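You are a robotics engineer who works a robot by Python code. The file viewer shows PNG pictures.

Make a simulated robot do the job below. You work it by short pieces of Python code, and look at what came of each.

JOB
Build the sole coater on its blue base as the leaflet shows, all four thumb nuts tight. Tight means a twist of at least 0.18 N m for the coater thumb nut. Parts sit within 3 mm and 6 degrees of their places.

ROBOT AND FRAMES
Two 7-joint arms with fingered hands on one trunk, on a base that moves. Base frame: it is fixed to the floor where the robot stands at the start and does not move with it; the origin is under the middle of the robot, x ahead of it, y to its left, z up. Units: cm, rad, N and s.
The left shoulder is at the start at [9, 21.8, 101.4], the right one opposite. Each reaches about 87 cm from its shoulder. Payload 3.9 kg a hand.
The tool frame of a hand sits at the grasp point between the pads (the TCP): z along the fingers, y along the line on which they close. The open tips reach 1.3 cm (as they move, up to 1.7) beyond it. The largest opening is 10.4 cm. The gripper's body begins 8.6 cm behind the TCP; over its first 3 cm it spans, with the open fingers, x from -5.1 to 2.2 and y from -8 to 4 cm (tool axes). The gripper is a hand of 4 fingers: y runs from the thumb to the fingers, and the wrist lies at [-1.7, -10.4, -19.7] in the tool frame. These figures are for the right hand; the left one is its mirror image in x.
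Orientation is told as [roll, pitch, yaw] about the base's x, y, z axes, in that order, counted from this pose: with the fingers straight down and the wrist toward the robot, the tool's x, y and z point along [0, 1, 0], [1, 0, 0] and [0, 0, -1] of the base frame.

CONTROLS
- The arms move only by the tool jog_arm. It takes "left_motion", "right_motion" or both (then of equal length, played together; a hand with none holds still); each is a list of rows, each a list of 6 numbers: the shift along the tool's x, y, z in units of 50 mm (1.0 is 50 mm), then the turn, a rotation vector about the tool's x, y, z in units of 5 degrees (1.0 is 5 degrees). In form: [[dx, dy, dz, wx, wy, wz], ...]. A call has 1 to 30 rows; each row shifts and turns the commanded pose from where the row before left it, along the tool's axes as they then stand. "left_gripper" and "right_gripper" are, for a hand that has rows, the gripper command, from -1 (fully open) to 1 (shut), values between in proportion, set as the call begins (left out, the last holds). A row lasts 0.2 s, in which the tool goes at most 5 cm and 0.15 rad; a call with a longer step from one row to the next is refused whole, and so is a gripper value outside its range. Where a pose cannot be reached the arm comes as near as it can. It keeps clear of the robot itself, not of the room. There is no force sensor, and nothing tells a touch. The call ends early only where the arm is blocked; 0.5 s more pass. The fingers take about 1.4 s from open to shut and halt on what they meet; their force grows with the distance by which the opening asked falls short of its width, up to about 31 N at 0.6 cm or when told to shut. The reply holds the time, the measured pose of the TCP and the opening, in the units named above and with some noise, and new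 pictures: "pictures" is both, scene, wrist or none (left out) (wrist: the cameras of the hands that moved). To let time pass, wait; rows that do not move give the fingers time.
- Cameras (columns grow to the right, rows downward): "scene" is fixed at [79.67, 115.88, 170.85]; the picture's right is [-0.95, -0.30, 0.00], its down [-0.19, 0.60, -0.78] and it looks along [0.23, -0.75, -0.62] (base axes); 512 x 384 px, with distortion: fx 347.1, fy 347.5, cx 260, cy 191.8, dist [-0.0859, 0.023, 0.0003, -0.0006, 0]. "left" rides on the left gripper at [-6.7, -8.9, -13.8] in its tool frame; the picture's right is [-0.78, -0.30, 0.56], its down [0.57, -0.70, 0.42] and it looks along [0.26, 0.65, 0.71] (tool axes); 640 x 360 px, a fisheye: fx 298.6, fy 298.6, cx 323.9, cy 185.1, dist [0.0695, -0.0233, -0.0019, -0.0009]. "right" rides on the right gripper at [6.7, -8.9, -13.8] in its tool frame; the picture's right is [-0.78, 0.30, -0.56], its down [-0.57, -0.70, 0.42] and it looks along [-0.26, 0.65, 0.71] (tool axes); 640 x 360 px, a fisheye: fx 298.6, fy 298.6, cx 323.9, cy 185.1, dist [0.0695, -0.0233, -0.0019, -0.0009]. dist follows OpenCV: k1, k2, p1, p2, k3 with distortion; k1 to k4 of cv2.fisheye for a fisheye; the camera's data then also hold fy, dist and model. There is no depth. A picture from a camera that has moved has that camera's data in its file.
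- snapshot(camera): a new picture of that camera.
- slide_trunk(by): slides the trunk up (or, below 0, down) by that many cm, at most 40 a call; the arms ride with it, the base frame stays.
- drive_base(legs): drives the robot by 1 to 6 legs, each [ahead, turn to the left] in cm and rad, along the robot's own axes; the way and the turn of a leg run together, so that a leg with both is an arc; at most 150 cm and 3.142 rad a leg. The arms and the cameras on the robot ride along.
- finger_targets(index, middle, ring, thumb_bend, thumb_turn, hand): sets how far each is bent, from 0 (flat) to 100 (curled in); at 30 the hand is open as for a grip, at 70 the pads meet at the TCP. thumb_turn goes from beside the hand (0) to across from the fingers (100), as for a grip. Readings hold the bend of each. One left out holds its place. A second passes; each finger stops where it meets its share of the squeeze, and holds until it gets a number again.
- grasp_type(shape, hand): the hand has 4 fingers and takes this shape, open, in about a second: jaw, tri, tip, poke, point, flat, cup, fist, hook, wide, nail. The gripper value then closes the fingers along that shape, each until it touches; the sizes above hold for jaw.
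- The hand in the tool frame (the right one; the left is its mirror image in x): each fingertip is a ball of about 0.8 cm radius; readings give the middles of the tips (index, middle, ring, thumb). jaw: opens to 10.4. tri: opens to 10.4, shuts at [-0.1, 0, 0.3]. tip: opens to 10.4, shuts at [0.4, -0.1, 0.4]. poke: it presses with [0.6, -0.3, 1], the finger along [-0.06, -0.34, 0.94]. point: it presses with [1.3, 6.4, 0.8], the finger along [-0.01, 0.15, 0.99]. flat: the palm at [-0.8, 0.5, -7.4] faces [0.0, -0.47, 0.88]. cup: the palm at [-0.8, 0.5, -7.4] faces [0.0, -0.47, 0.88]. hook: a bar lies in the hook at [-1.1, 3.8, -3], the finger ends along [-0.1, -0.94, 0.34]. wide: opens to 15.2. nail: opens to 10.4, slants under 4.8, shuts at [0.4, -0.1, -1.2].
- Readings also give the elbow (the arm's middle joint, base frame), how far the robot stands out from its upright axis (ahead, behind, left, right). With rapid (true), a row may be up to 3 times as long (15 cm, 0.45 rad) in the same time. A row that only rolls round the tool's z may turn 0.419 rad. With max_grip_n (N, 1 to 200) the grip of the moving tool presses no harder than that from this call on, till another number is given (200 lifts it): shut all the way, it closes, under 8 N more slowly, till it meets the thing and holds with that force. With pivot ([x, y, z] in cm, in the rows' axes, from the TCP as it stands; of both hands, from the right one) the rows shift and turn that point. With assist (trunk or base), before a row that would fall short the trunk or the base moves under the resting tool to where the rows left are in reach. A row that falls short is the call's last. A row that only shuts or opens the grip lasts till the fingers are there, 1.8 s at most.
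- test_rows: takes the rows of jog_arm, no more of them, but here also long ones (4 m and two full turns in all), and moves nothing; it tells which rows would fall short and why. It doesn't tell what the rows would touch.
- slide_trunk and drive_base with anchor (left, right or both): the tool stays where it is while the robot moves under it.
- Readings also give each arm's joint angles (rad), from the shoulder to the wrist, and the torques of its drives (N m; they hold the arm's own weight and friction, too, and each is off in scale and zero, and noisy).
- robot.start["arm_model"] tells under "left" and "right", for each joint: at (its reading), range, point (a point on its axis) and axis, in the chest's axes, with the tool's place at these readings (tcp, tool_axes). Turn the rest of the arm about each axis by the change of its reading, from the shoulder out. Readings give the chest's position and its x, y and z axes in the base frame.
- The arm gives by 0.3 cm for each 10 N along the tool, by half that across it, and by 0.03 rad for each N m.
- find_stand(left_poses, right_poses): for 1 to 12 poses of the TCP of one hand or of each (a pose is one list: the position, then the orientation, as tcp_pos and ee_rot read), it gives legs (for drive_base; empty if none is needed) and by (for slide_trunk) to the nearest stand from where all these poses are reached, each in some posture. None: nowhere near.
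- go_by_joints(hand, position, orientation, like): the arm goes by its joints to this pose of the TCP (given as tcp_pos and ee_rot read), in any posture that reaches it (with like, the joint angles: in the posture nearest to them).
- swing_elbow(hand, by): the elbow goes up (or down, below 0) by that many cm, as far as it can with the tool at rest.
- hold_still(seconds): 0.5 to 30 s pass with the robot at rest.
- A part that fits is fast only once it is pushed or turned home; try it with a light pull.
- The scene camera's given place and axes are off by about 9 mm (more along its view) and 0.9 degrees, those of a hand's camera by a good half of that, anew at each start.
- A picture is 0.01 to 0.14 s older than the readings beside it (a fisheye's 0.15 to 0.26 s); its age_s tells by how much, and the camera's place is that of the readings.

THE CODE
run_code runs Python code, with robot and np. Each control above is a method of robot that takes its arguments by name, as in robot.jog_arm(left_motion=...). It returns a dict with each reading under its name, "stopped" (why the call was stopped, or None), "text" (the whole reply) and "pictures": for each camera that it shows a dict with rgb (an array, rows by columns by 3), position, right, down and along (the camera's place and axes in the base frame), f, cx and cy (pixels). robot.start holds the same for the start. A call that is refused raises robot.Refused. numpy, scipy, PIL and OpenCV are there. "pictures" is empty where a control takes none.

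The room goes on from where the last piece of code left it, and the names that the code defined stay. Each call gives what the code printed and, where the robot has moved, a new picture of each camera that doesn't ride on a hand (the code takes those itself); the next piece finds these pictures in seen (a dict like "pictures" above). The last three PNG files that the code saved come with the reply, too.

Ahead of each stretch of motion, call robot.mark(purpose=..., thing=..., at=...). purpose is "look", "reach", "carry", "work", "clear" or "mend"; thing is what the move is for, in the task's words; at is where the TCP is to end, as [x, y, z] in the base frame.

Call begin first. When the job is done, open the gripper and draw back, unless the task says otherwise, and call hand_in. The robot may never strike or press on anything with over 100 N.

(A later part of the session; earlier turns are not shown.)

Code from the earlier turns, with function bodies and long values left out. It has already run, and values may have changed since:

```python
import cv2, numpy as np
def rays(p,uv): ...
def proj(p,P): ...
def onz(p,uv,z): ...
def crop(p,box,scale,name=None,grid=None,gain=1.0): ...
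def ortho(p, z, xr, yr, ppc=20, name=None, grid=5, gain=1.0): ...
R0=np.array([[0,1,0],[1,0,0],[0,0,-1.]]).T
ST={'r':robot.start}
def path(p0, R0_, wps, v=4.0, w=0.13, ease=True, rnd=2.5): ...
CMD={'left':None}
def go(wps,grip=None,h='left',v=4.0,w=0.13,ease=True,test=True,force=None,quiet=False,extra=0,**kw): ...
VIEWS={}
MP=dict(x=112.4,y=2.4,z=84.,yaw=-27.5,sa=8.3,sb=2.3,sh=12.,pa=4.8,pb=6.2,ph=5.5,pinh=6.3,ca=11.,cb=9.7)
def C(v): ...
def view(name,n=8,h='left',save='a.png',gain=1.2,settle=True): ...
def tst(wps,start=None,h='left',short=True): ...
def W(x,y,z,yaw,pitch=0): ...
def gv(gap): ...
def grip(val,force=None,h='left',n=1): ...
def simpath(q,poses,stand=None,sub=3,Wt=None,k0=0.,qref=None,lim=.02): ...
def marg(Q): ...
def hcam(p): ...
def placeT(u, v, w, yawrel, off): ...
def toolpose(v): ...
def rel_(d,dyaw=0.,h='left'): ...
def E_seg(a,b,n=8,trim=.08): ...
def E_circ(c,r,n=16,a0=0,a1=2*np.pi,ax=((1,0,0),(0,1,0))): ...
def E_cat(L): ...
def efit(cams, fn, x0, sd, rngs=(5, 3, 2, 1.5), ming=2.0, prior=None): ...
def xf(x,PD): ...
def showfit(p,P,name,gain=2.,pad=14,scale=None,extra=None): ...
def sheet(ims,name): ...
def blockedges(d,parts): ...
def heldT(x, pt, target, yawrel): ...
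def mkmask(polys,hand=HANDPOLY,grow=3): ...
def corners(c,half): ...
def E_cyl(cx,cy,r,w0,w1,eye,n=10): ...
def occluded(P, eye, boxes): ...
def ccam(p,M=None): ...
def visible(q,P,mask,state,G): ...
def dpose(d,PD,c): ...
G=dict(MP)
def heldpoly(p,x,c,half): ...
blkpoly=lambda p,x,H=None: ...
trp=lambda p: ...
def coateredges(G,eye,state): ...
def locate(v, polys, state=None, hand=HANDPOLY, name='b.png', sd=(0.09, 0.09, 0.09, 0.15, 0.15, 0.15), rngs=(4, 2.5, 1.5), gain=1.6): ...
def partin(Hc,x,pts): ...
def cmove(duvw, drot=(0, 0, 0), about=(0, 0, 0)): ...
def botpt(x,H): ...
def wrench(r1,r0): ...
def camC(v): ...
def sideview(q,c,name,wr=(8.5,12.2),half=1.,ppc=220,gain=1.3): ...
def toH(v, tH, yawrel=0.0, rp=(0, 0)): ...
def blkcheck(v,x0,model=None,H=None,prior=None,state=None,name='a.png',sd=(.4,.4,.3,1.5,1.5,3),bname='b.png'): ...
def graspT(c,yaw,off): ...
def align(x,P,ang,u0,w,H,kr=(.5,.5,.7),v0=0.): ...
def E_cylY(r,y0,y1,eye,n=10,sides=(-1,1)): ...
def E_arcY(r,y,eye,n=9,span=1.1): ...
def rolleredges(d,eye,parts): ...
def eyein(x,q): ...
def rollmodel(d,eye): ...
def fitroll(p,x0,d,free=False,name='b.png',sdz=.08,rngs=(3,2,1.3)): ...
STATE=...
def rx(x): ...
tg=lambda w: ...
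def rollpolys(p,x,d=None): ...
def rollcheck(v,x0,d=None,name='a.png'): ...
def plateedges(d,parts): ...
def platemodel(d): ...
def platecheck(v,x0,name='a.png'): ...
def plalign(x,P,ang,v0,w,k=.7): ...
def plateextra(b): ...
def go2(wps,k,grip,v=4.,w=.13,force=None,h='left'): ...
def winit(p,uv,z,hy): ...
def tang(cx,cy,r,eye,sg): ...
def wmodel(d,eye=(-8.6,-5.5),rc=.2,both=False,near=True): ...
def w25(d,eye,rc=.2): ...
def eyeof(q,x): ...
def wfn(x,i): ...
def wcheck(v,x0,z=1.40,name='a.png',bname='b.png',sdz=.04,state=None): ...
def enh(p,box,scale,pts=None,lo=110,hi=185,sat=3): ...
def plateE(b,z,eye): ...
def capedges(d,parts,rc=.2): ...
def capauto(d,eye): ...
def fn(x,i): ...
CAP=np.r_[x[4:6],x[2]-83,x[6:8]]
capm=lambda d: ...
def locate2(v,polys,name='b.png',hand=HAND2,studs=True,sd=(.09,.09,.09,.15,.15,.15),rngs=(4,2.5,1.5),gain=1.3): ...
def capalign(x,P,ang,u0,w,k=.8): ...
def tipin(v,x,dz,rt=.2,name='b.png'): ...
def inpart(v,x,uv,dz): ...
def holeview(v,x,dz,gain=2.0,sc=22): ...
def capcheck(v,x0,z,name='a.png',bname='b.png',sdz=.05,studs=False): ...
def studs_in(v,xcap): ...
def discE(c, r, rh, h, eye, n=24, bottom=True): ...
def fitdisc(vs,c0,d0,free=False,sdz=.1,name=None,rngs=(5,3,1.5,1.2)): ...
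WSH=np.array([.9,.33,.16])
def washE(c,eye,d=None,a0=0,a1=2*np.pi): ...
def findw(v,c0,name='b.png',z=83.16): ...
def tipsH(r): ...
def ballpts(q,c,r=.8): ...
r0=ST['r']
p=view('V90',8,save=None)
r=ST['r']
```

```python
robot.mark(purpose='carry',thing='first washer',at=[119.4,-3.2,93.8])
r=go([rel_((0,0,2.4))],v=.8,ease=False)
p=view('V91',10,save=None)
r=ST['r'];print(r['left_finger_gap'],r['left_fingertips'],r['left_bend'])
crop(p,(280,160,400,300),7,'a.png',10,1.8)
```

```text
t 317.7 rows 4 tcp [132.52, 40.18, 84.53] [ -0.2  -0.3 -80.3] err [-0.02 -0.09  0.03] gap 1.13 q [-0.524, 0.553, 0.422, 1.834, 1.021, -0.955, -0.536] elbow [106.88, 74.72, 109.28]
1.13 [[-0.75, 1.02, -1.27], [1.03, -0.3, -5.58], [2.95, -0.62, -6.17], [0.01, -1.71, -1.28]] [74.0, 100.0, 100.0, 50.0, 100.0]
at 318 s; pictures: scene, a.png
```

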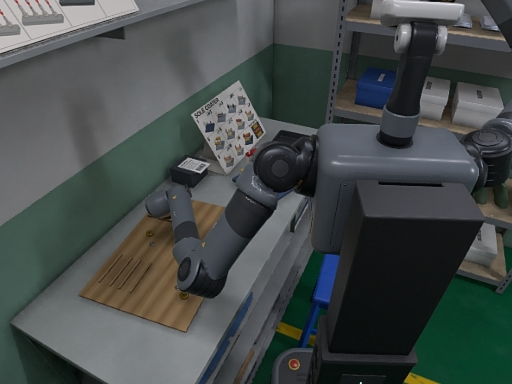

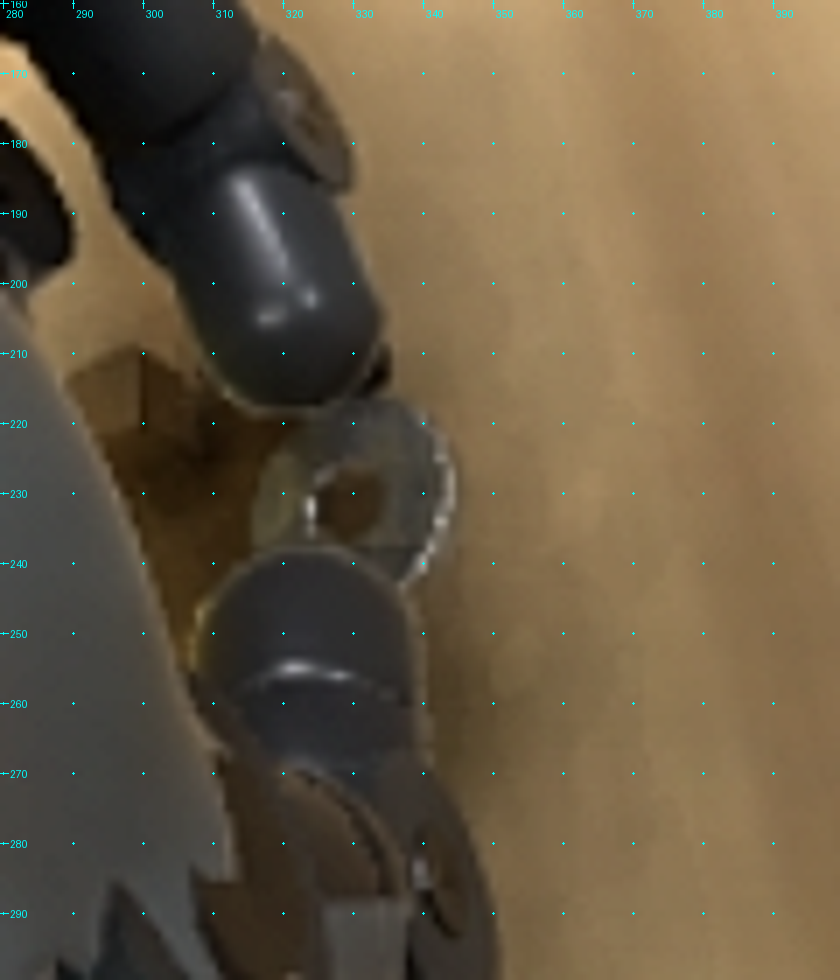

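```python
def heldwasher(v,c0,z,name='a.png',free=False):
    q=hcam(VIEWS[v]);e=q['position'];az=np.arctan2(c0[1]-e[1],c0[0]-e[0])
    def E(x):
        c=np.r_[x[:2],z]
        return E_cat([E_circ(c,WSH[0]-.01,6,np.radians(62),np.radians(115)),E_circ(c,WSH[0]-.01,5,np.radians(-60),np.radians(-30)),E_circ(c-[0,0,WSH[2]],WSH[0]-.01,7,np.radians(-135),np.radians(-70)),E_circ(c,WSH[1],10,az+np.pi-1.7,az+np.pi+1.7)])
    x,s_,info=efit([q],lambda x,i:E(x),c0[:2],[.15,.15],rngs=(2,1.3,1.),ming=1.2);print('held washer',x,s_,info)
    if name: showfit(q,E(x)[0],name,2,pad=14,scale=14)
    return np.r_[x,z]
ZW=.72
c0=onz(hcam(VIEWS['V91']),(329.2,231.2),ZW);print(c0)
cw=heldwasher('V91',c0,ZW)
T=placeT(G['sa']+.04,-G['sb']+.1,12.5,-82.2,cw);T=(T[0]+[.1,-.15,0],T[1])
wps=[rel_((0,0,2)),W(126,22,96.5,-95),(T[0]+[1,3,2.4],T[1]),(T[0]+[0,0,1.8],T[1]),T]
print(T[0],tst(wps))
```

```text
[-0.284 -0.461  0.72 ]
held washer [-0.29  -0.431] [0.014 0.01 ] n 26/28 med 0.24
[119.91   -3.694  95.563] ok
at 318 s; pictures: scene, a.png
```

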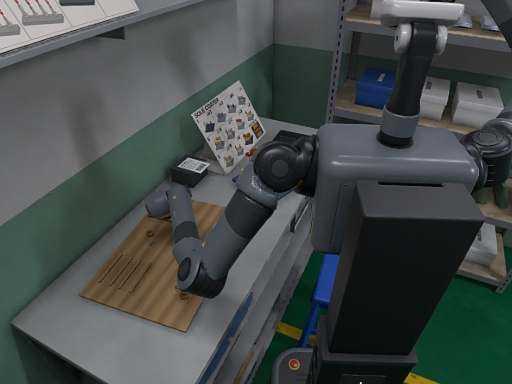

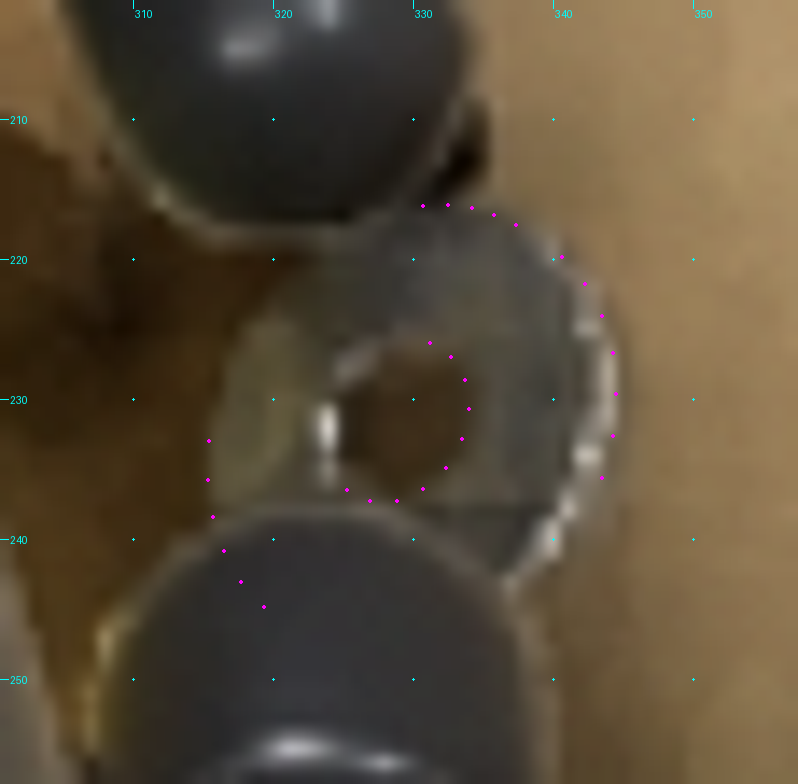

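```python
def ony(q,uv,y):
    d=rays(q,uv)[0];o=q['position'];return o+d*(y-o[1])/d[1]
q=hcam(VIEWS['V91'])
for y in(-.7,-.85,-1.):print('thumb joint',ony(q,(343,283),y),'index joint',ony(q,(323,177),y-.9))
print('V72 thumb joint',ony(hcam(VIEWS['V72']),(359,308),-.85))
crop(VIEWS['V91'],(230,110,390,340),4.5,'a.png',10,2.2)
for yaw in(-28,-45):
    for a_,b in((1,-1),(1,1),(-1,1),(-1,-1)):
        T=placeT(a_*G['sa'],b*G['sb'],12.5,yaw-MP['yaw'],cw)
        wps=[rel_((0,0,2)),W(126,22,96.5,(yaw-80)/2),(T[0]+[1,3,2.4],T[1]),(T[0]+[0,0,1.8],T[1]),T,(T[0]-[0,0,2],T[1])]
        Q=simpath(np.array(ST['r']['left_joint angles']),path(*CMD['left'],wps,4,.13));print(yaw,a_,b,tst(wps),marg(Q[0]))
```

```text
thumb joint [-3.832 -0.7    1.985] index joint [ 2.622 -1.6    1.342]
thumb joint [-3.974 -0.85   2.317] index joint [ 2.224 -1.75   1.766]
thumb joint [-4.116 -1.     2.649] index joint [ 1.827 -1.9    2.19 ]
V72 thumb joint [-5.11  -0.85   1.705]
-28 1 -1 ok (np.float64(0.48048637614164713), np.int64(4))
-28 1 1 ok (np.float64(0.48049802905248873), np.int64(4))
-28 -1 1 ok (np.float64(0.29849226956869246), np.int64(6))
-28 -1 -1 ok (np.float64(0.30971334554616403), np.int64(6))
-45 1 -1 ok (np.float64(0.48856840633512855), np.int64(4))
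-45 1 1 ok (np.float64(0.4887375768430404), np.int64(4))
-45 -1 1 ok (np.float64(0.4183709447393271), np.int64(6))
-45 -1 -1 ok (np.float64(0.4283390763746351), np.int64(6))
at 318 s; pictures: scene, a.png
```

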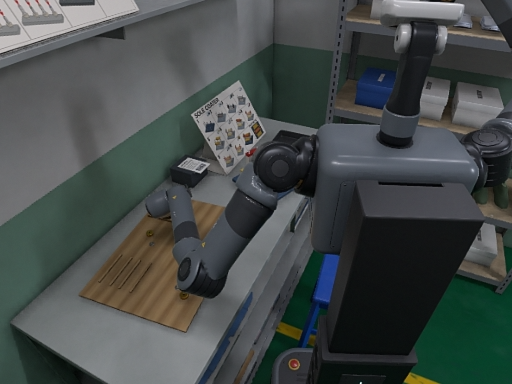

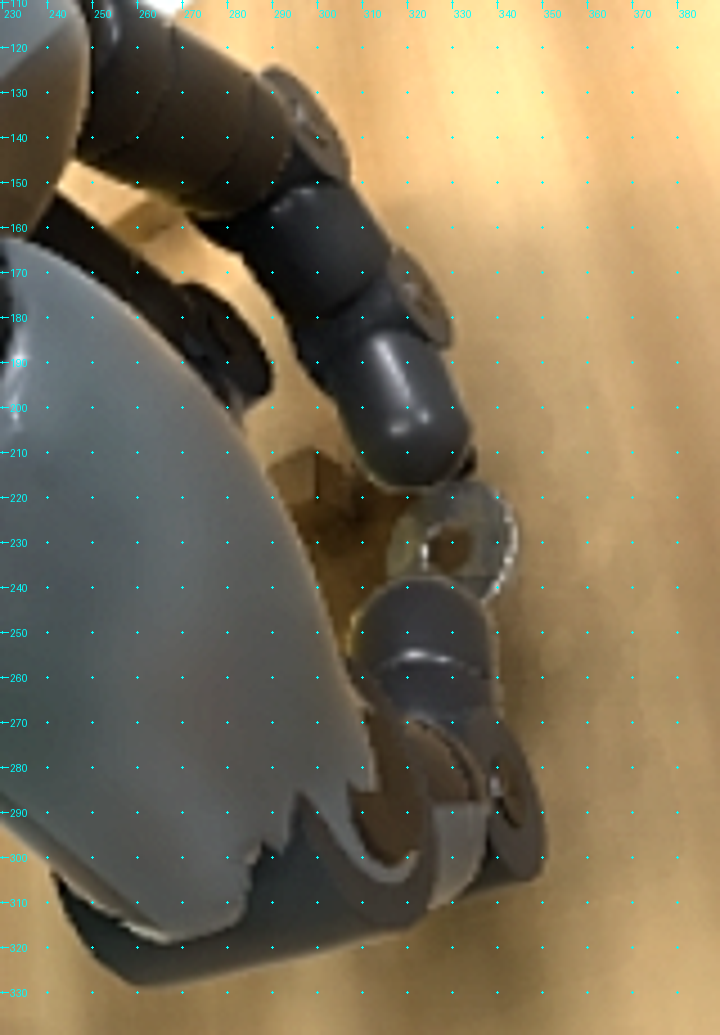

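```python
T=placeT(G['sa'],-G['sb'],12.5,0,cw);T=(T[0]+[.12,-.25,.05],T[1])
wps=[rel_((0,0,2)),W(126,22,96.5,-54),(T[0]+[1,3,2.4],T[1]),(T[0]+[0,0,1.8],T[1]),T]
r=go(wps,v=4)
p=view('V92',10,save='c.png')
HAND3=np.array([(0,145),(50,145),(60,168),(140,115),(200,92),(248,90),(300,118),(335,170),(350,225),(356,300),(320,325),(262,333),(235,300),(190,255),(150,325),(112,352),(112,360),(0,360)])
def washcheck(v,c0,a_,b,name='a.png',bname='b.png'):
    c=heldwasher(v,c0,ZW,None);Hc=locate2(v,[],name=bname,hand=HAND3,studs=False);P=Hc[0]+Hc[1]@c;print('washer top centre',P,'off',P[:2]-[a_*G['sa'],b*G['sb']])
    q=camC(v);showfit(q,E_circ(P,WSH[1],16)[0],name,1.8,pad=24,scale=14,extra=np.r_[E_circ((a_*G['sa'],b*G['sb'],11.75),.2,12)[0],E_circ((a_*G['sa'],b*G['sb'],10.33),.3,12)[0]]);return c,P
cw,P=washcheck('V92',cw,1,-1)
```

```text
t 321.5 rows 14 tcp [119.97, -2.89, 95.78] [  0.1  -0.2 -28. ] err [-0.03  0.31  0.17] gap 1.08 q [0.744, 0.229, -0.161, 0.956, -0.215, -1.323, 1.087] elbow [103.73, 36.88, 112.33]
held washer [-0.27  -0.539] [0.014 0.011] n 25/28 med 0.21
base shift [ 0.002  0.107  0.027 -0.128  0.02  -0.042] sd [0.022 0.015 0.047 0.089 0.103 0.065] n 56/56 med 0.09
washer top centre [ 8.757 -2.44  12.722] off [ 0.077 -0.145]
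at 322 s; pictures: scene, c.png, b.png, a.png
```

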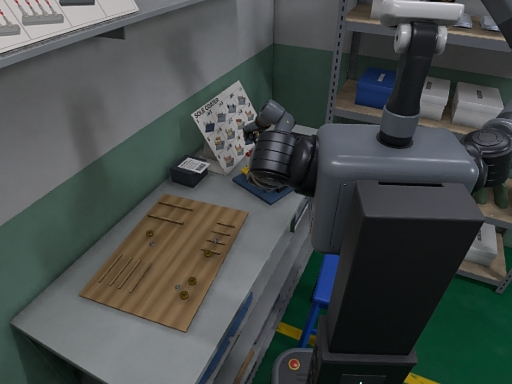

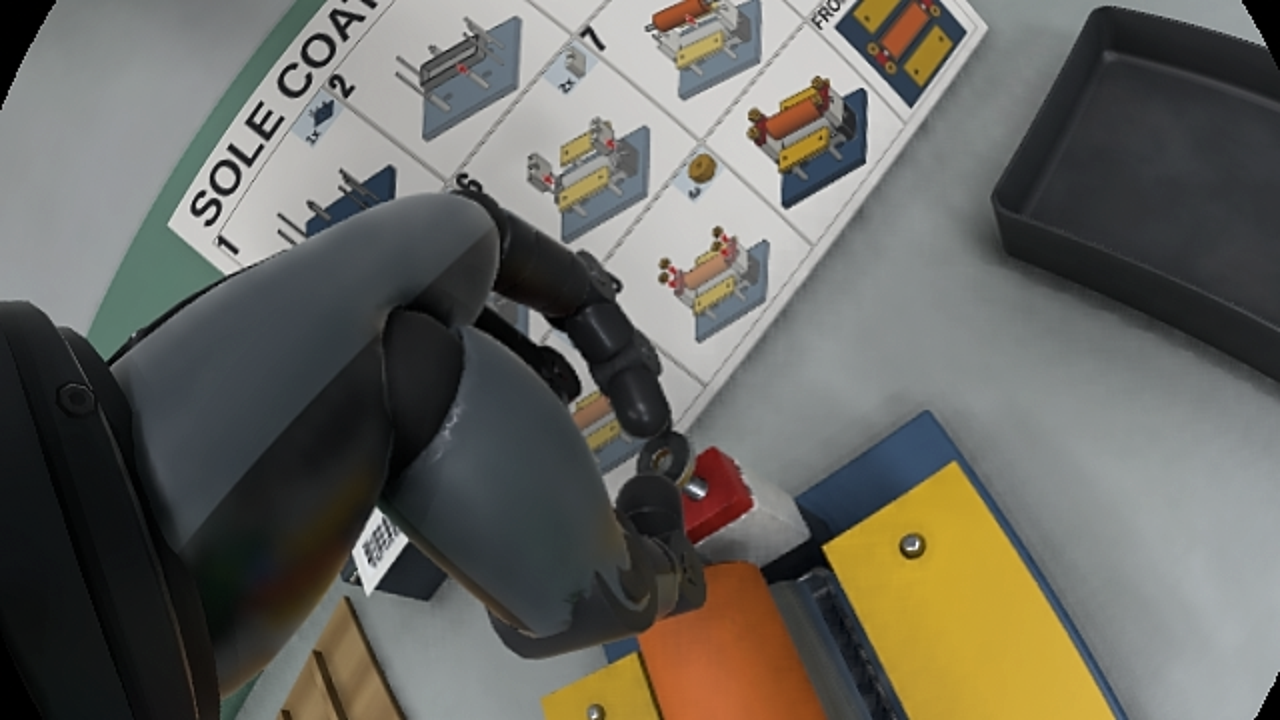

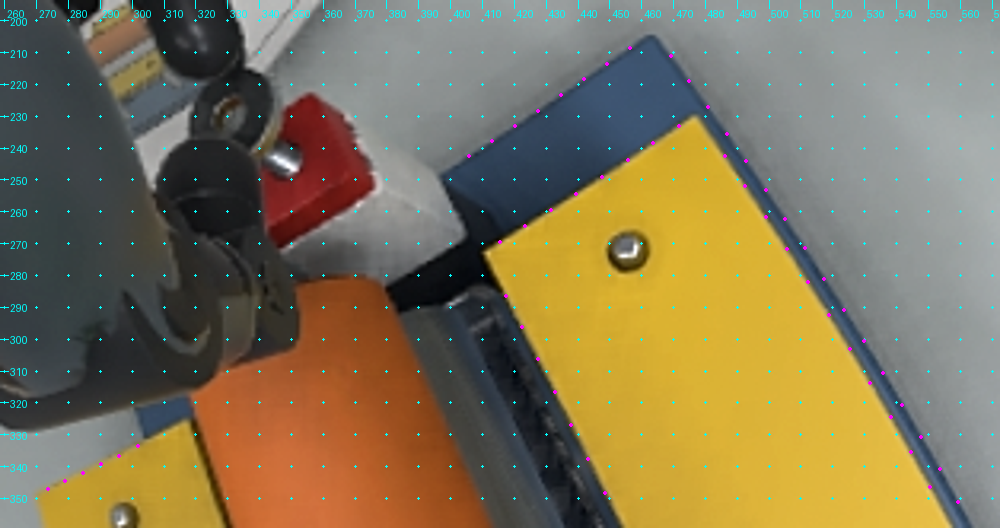

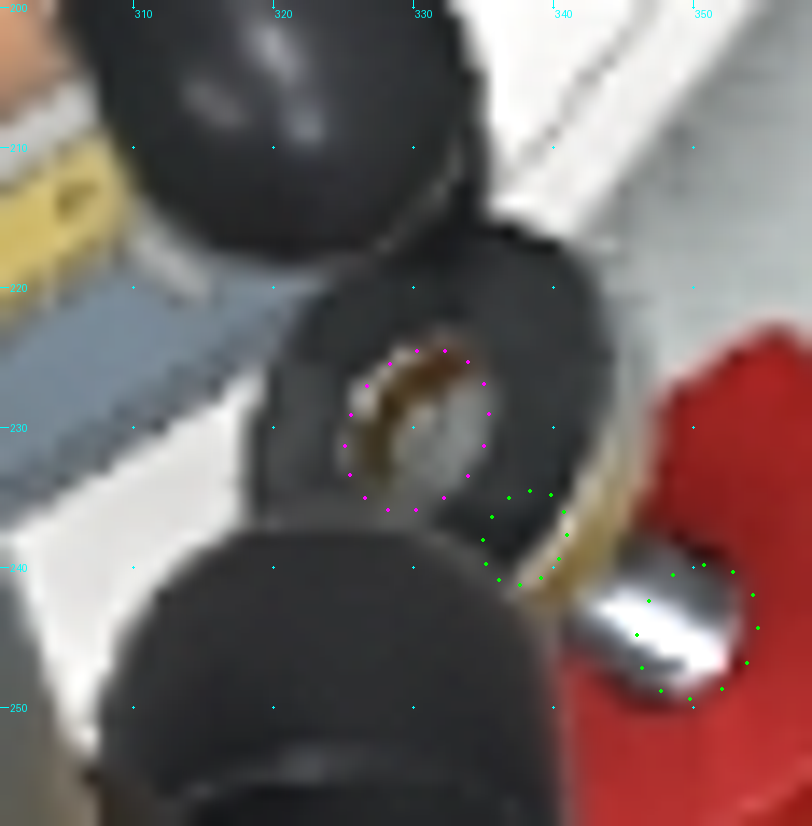

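```python
def wmodelE():
    r_,rh,h=WSH;r_=r_-.01;d=np.radians
    return E_cat([E_circ((0,0,0),r_,6,d(25),d(100)),E_circ((0,0,0),r_,4,d(-50),d(-25)),E_circ((0,0,0),r_,7,d(-140),d(-70)),E_circ((0,0,-h),r_,6,d(-150),d(-85)),E_circ((0,0,0),rh,14)])
def heldwasher2(v,x0,name='a.png',sd=(.15,.15,.04,10,3,.001),z=None):
    q=hcam(VIEWS[v]);M=wmodelE();pr=np.array(x0,float);pr[2]=ZW if z is None else z;pr[4]=0
    x,s_,info=efit([q],lambda x,i:xf(x,M),x0,sd,rngs=(2,1.5,1.2,1.),ming=1.2,prior=pr);print('held washer',x,s_,info)
    if name: showfit(q,xf(x,M)[0],name,2,pad=12,scale=16)
    return x
xs=heldwasher2('V92',np.r_[cw,-14,0,0]);_=heldwasher2('V91',np.r_[-.29,-.43,ZW,0,0,0],'b.png')
print(ST['r']['left_fingertips'])
```

```text
held washer [-0.289 -0.568  0.715 -4.849  1.974 -0.   ] [0.029 0.018 0.039 1.578 1.689 0.001] n 35/37 med 0.36
held washer [-0.288 -0.426  0.716 -0.196  1.081 -0.   ] [0.028 0.018 0.039 1.535 1.61  0.001] n 36/37 med 0.28
[[-0.8, 1.12, -1.09], [1.03, -0.3, -5.58], [3.01, -0.49, -6.3], [-0.09, -1.64, -1.34]]
at 322 s; pictures: a.png, b.png
```

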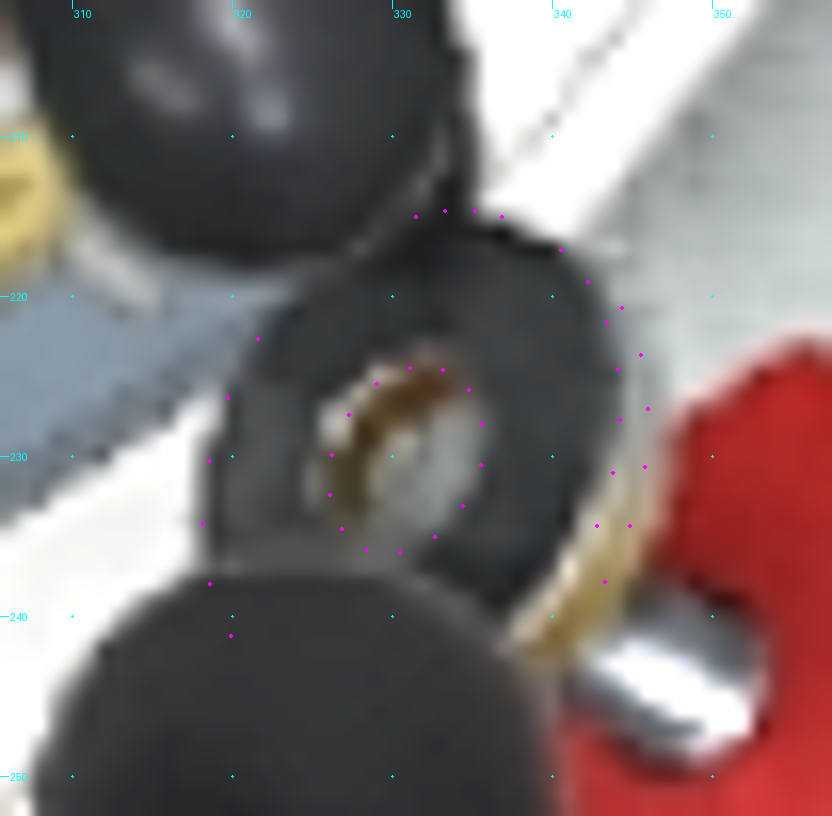

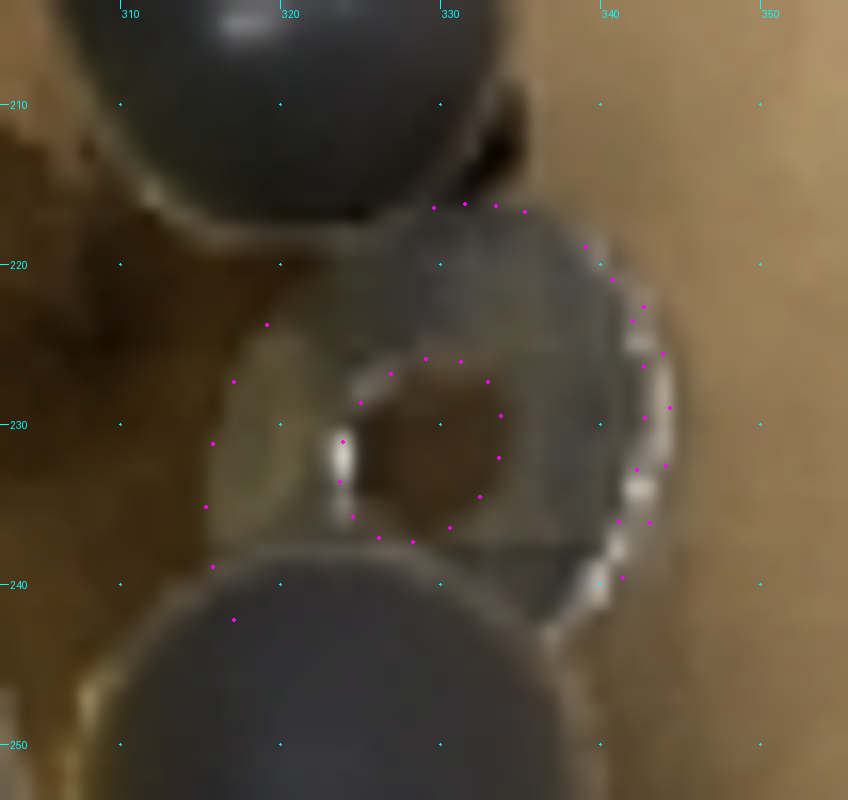

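```python
def washcheck(v,x0,a_,b,name='a.png',bname=None):
    x=heldwasher2(v,x0,None);Hc=locate2(v,[],name=bname,hand=HAND3,studs=False);P,ang=partin(Hc,x,[(0,0,0)]);P=P[0];print('washer top centre',P,'off',P[:2]-[a_*G['sa'],b*G['sb']],'tilt',ang[:2])
    q=camC(v);showfit(q,partin(Hc,x,wmodelE()[0])[0],name,1.8,pad=12,scale=16,extra=np.r_[E_circ((a_*G['sa'],b*G['sb'],11.75),.2,12)[0],E_circ((a_*G['sa'],b*G['sb'],10.33),.3,12)[0]]);return x,P
r0=ST['r']
r=go([cmove((-.06,.19,-.3),(2,0,0),xs[:3]),cmove((-.06,.19,-.68),(3,0,0),xs[:3])],v=.3,w=.03)
p=view('V93',10,save=None)
xs,P=washcheck('V93',xs,1,-1);print(wrench(ST['r'],r0))
```

```text
t 323.0 rows 4 tcp [119.92, -2.87, 95.07] [  2.9   0.1 -28. ] err [-0.13  0.1   0.11] gap 1.08 q [0.771, 0.225, -0.18, 0.895, -0.22, -1.33, 1.086] elbow [103.67, 36.09, 112.83]
held washer [-0.277 -0.544  0.722  2.397  2.872 -0.   ] [0.028 0.018 0.039 1.679 1.611 0.001] n 35/37 med 0.29
base shift [ 0.043 -0.023 -0.055 -0.105  0.022 -0.062] sd [0.022 0.014 0.044 0.087 0.098 0.067] n 57/57 med 0.10
washer top centre [ 8.665 -2.353 12.039] off [-0.015 -0.058] tilt [5.384 2.923]
[-1.418 -0.096 -0.354]
at 324 s; pictures: scene, a.png
```

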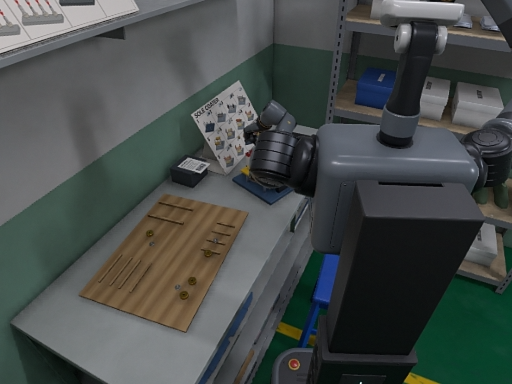

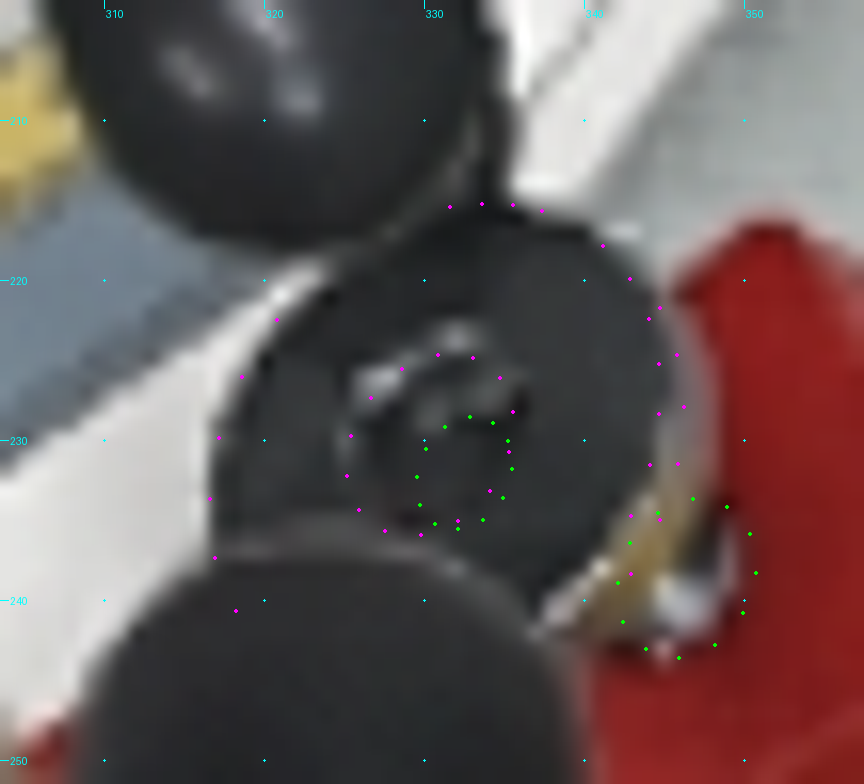

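```python
WSH[2]=.25
r0=ST['r']
r=go([cmove((.01,.11,0),(-1.5,0,0),xs[:3]),cmove((.01,.11,-.6),(-2.5,0,0),xs[:3])],v=.2,w=.03,ease=False)
p=view('V94',10,save=None)
xs,P=washcheck('V94',xs,1,-1);print(wrench(ST['r'],r0))
```

```text
t 324.7 rows 4 tcp [120.06, -2.75, 94.33] [  0.7  -0.2 -28. ] err [-0.04  0.15 -0.01] gap 1.05 q [0.738, 0.225, -0.169, 0.923, -0.222, -1.295, 1.101] elbow [103.5, 37.15, 112.22]
held washer [-0.366 -0.592  0.716  6.606  0.839 -0.   ] [0.028 0.017 0.038 2.073 1.758 0.001] n 33/37 med 0.20
base shift [ 0.044  0.048 -0.023 -0.113  0.033 -0.02 ] sd [0.02  0.012 0.042 0.086 0.099 0.063] n 55/55 med 0.06
washer top centre [ 8.645 -2.299 11.301] off [-0.036 -0.004] tilt [7.393 0.62 ]
[0.573 0.058 0.491]
at 325 s; pictures: scene, a.png
```

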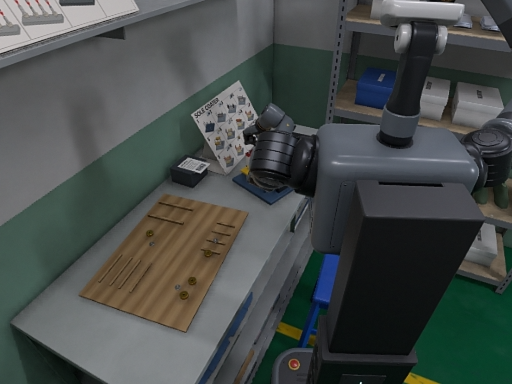

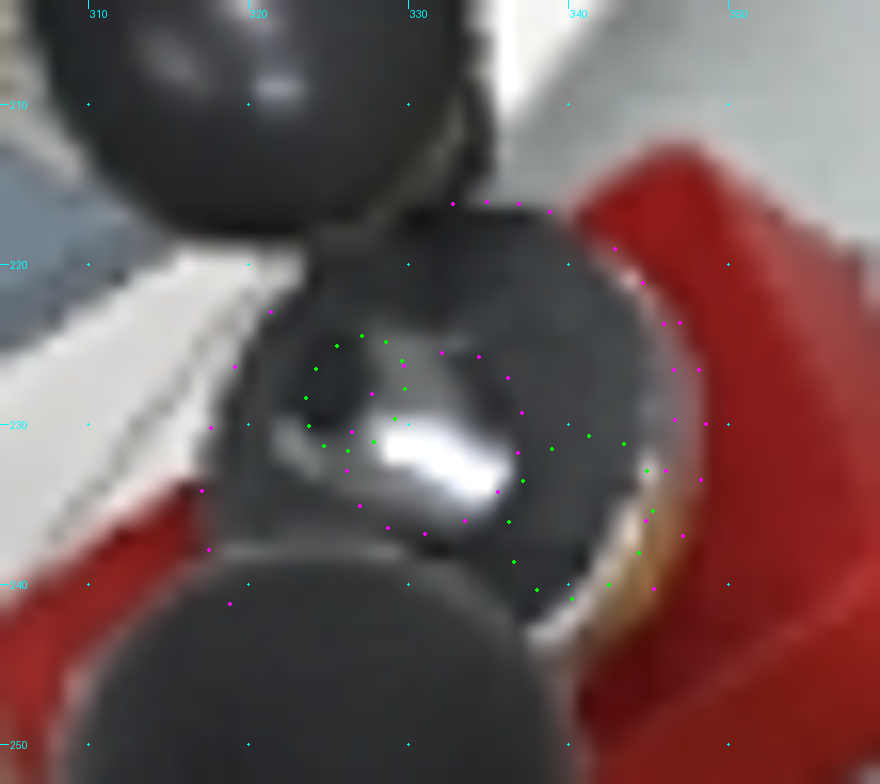

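```python
r0=ST['r']
r=go([cmove((0,.01,-.68))],v=.25,ease=False)
print(wrench(ST['r'],r0))
robot.mark(purpose='clear',thing='first washer',at=[120,-2.8,97.5])
r=grip(gv(2.8))
p=view('V95',10,save=None)
def seated(v,a_,b,name='a.png',wt=10.57):
    Hc=locate2(v,[],name=None,hand=HAND3,studs=False);q=camC(v);M=wmodelE();Ry=Hc[1];yaw=np.degrees(np.arctan2(Ry[1,0],Ry[0,0]))
    M=(M[0][:23],M[1][:23]);x0=np.r_[a_*G['sa'],b*G['sb'],wt,0,0,yaw]
    x,s_,info=efit([q],lambda x,i:xf(x,M),x0,[.05,.05,.2,6,6,.001],rngs=(3,2,1.2),ming=1.2);print('washer',x,s_,info)
    showfit(q,xf(x,M)[0],name,1.8,pad=16,scale=14,extra=E_circ((a_*G['sa'],b*G['sb'],11.75),.2,12)[0]);return x
xq=seated('V95',1,-1)
```

```text
t 326.1 rows 3 tcp [120.04, -2.9, 93.73] [  0.6  -0.2 -28. ] err [-0.06 -0.01  0.07] gap 1.1 q [0.738, 0.223, -0.175, 0.906, -0.223, -1.278, 1.11] elbow [103.65, 37.11, 112.12]
[-1.297  0.016 -2.239]
t 327.6 gap 2.94 tips [[-0.91, 2.12, -1.21], [1.08, -0.49, -4.73], [3.04, -0.66, -5.49], [-0.01, -2.31, -1.25]] bend [71.0, 93.0, 96.0, 50.0, 100.0] tcp [119.84, -2.73, 93.68] None
base shift [-0.034  0.001  0.002 -0.093  0.08  -0.033] sd [0.02  0.012 0.04  0.084 0.096 0.066] n 55/55 med 0.07
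washer [ 8.665 -2.267 10.718  3.561 -0.998 -0.179] [0.042 0.025 0.059 2.149 2.611 0.001] n 20/23 med 0.21
at 328 s; pictures: scene, a.png
```

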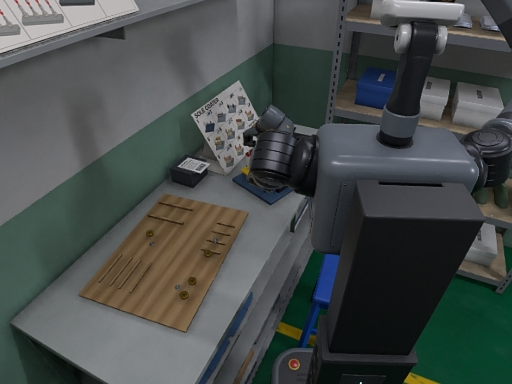

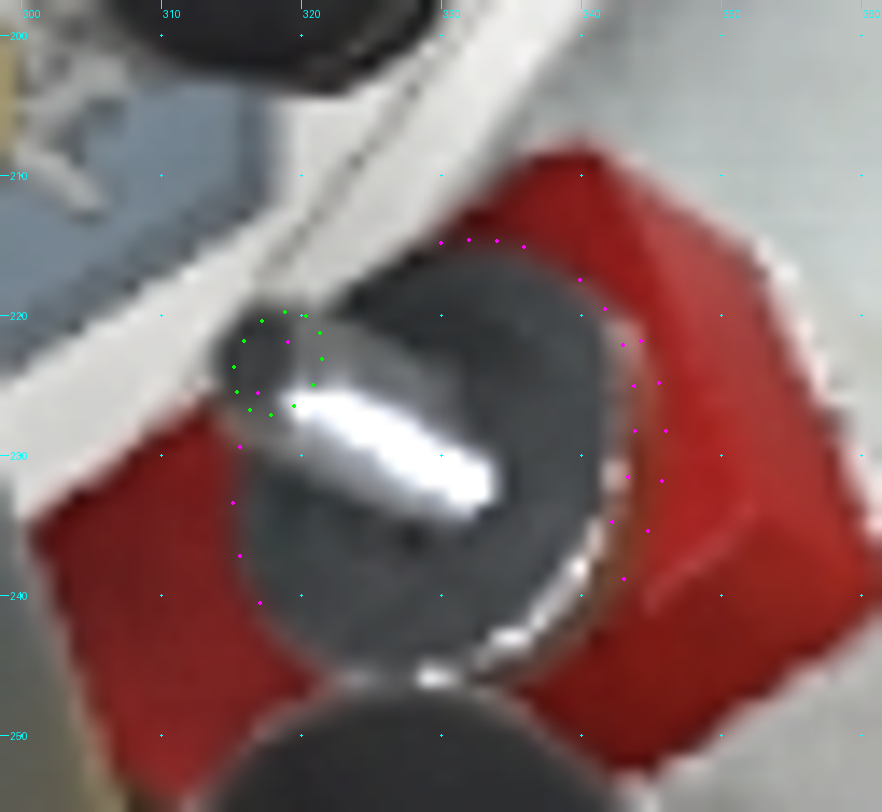

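```python
def stack(v,a_,b,name='a.png'):
    q=camC(v);u0,v0=a_*G['sa'],b*G['sb'];Wd,L_=CAP[1],CAP[0];d=np.radians;r_=WSH[0]
    def fn(x,i):
        E=[E_circ((u0+x[0],v0+x[1],x[2]),r_,5,d(75),d(125)),E_circ((u0+x[0],v0+x[1],x[2]),r_,5,d(-60),d(-10)),E_circ((u0+x[0],v0+x[1],x[2]),r_-.04,8,d(-170),d(-80))]
        if b<0: E+=[E_seg((u0+x[3]-Wd+.2,-L_+x[4],x[5]),(u0+x[3]+Wd-.2,-L_+x[4],x[5]),6),E_seg((u0+x[3]+Wd,-1.2,x[5]),(u0+x[3]+Wd,-.6,x[5]),4),E_seg((u0+x[3]+Wd,-3.1,x[5]),(u0+x[3]+Wd,-2.7,x[5]),3),E_seg((u0+x[3]-Wd,-3.2,x[5]),(u0+x[3]-Wd,-2.7,x[5]),4)]
        else: E+=[E_seg((u0+x[3]+Wd,0,x[5]),(u0+x[3]+Wd,1.3,x[5]),6),E_seg((u0+x[3]-Wd,0,x[5]),(u0+x[3]-Wd,1.3,x[5]),6)]
        return E_cat(E)
    x,s_,info=efit([q],fn,[0,0,10.65,0,0,10.38],[.04,.04,.3,.04,.04,.3],rngs=(2.5,1.5,1.2),ming=1.2);print('washer',x[:3],'cap',x[3:],'diff',x[2]-x[5],s_,info)
    showfit(q,fn(x,0)[0],name,1.8,pad=10,scale=12)
stack('V95',1,-1)
```

```text
washer [-0.016  0.023 10.628] cap [-0.026  0.033 10.548] diff 0.08042907895370277 [0.035 0.023 0.056 0.035 0.022 0.052] n 32/35 med 0.42
at 328 s; pictures: a.png
```

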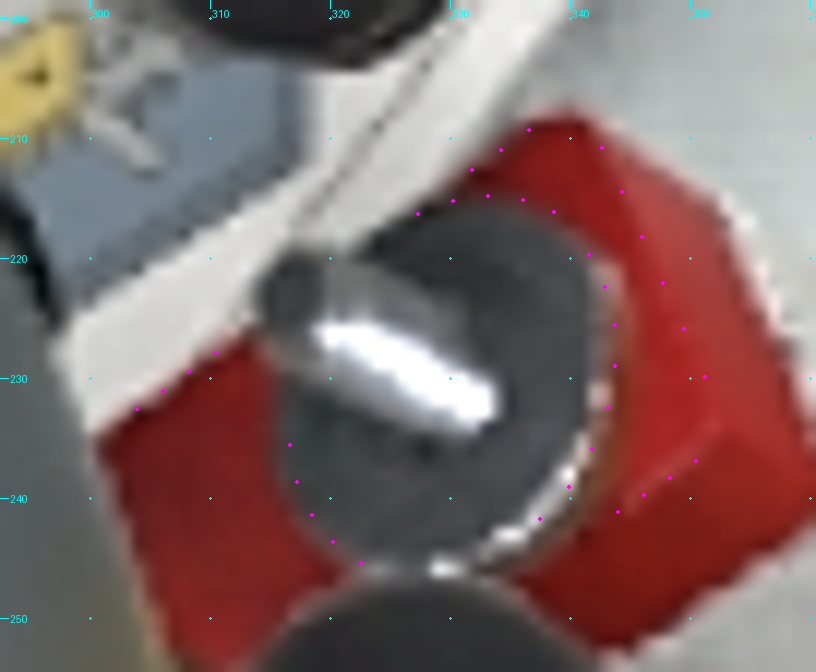

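```python
cams=[C(v) for v in('V86','V87','V88','V91','V25','V71')]
ims=[]
for q in cams[:4]:
    uv=proj(q,np.array([119.7,42.15,84.0])).round().astype(int);ims.append(crop(q,(uv[0]-40,uv[1]-40,uv[0]+40,uv[1]+40),4,None,10,1.))
sheet(ims,'a.png')
xd=fitdisc(['V25','V26','V86','V87','V88','V71'],(119.7,42.15,84.0),np.r_[.89,.33,.22],False,.3,name='b.png')
for yaw in(10,0,-15,-80):
    Tg=graspT(xd[:3],yaw,(-.3,-.46,.8));wps=[rel_((0,0,3.6)),W(119,22,96.5,(yaw-28)/2),(Tg[0]+[0,0,6],Tg[1]),Tg]
    Q=simpath(np.array(ST['r']['left_joint angles']),path(*CMD['left'],wps,4,.13));print(yaw,tst(wps),marg(Q[0]))
ortho(C('V87'),83.85,(115,125),(37,50),60,'c.png',1,1.2)
```

```text
['V25', 'V26', 'V86', 'V87', 'V88', 'V71'] [119.765  42.21   84.05    0.889   0.33    0.22 ] [0.005 0.005 0.01  0.001 0.001 0.001] n 273/288 med 0.54
10 ok (np.float64(0.2760441557281832), np.int64(6))
0 ok (np.float64(0.27739409274817817), np.int64(4))
-15 ok (np.float64(0.23433247485185582), np.int64(4))
-80 ok (np.float64(0.19203880936182305), np.int64(4))
at 328 s; pictures: scene, a.png, b.png, c.png
```

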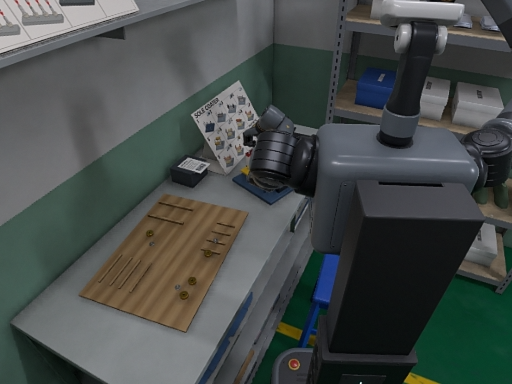

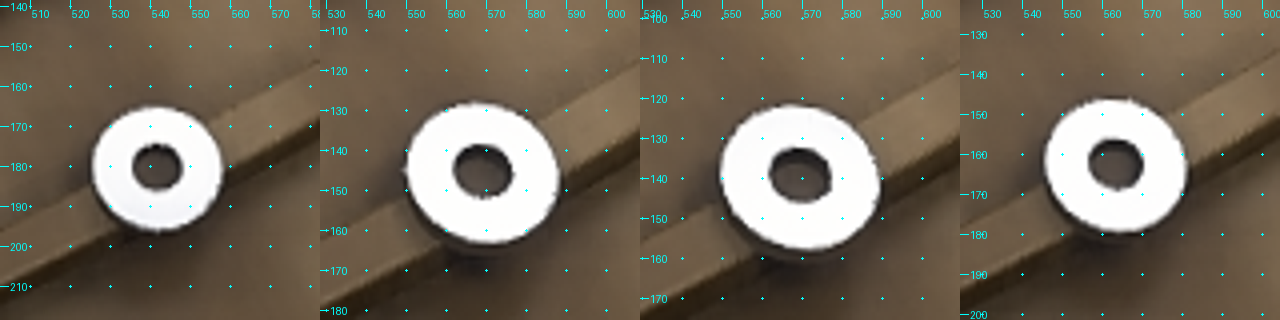

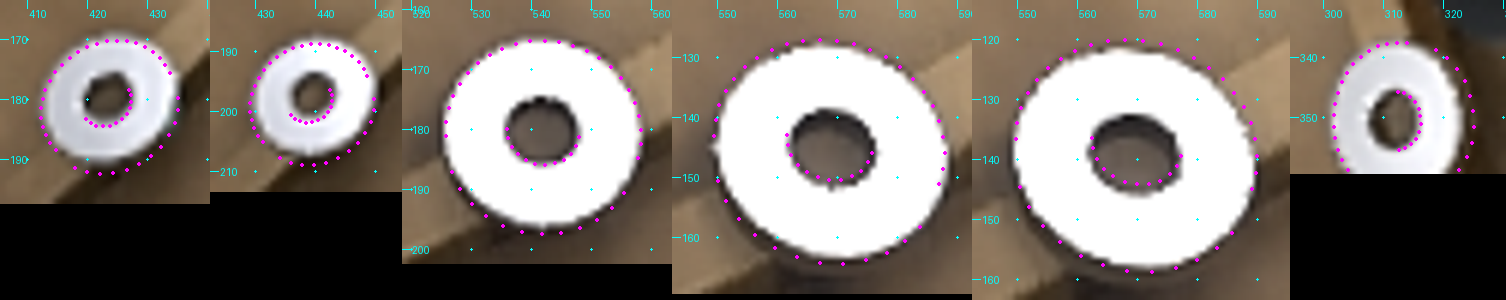

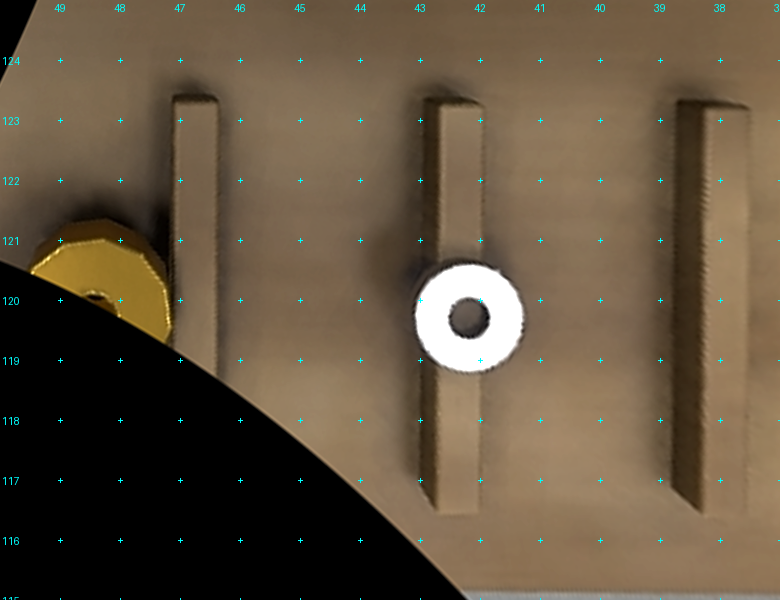

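```python
STATE[('washer',1,-1)]=True
wD=np.array([119.75,42.25,84.05]);NOFF=np.array([-.25,-.47,0])
Tg=graspT(wD,8,NOFF)
wps=[rel_((0,0,3.6)),W(119.5,22,96,-12),(Tg[0]+[0,0,5],Tg[1]),(Tg[0]+[0,-.15,1.0],Tg[1])]
robot.mark(purpose='reach',thing='second washer',at=list((Tg[0]-[0,0,.9]).round(1)))
r=go(wps,v=4)
p=view('V96',10,save='c.png')
q=C('V96');t,R=toolpose('V96')
xd=fitdisc(['V96','V86','V25'],wD,np.r_[.89,.33,.22],False,.2,name='b.png')
crop(p,(280,160,400,300),7,'a.png',10,1.5);print(t,(R@R0).T@(xd[:3]-t),ST['r']['left_fingertips'])
```

```text
t 331.5 rows 15 tcp [119.9, 42.72, 85.04] [0.3 0.2 7.8] err [-0.03  0.12 -0.01] gap 2.89 q [-0.611, 0.192, -0.073, 2.11, -0.473, -1.445, 1.508] elbow [95.0, 74.4, 105.91]
['V96', 'V86', 'V25'] [119.769  42.2    84.05    0.89    0.33    0.22 ] [0.006 0.006 0.01  0.001 0.001 0.001] n 137/144 med 0.34
[119.862  42.674  85.101] [-0.153 -0.459 -1.05 ] [[-0.91, 2.12, -1.21], [1.04, -0.39, -4.63], [3.03, -0.74, -5.38], [-0.01, -2.31, -1.25]]
at 332 s; pictures: scene, c.png, b.png, a.png
```

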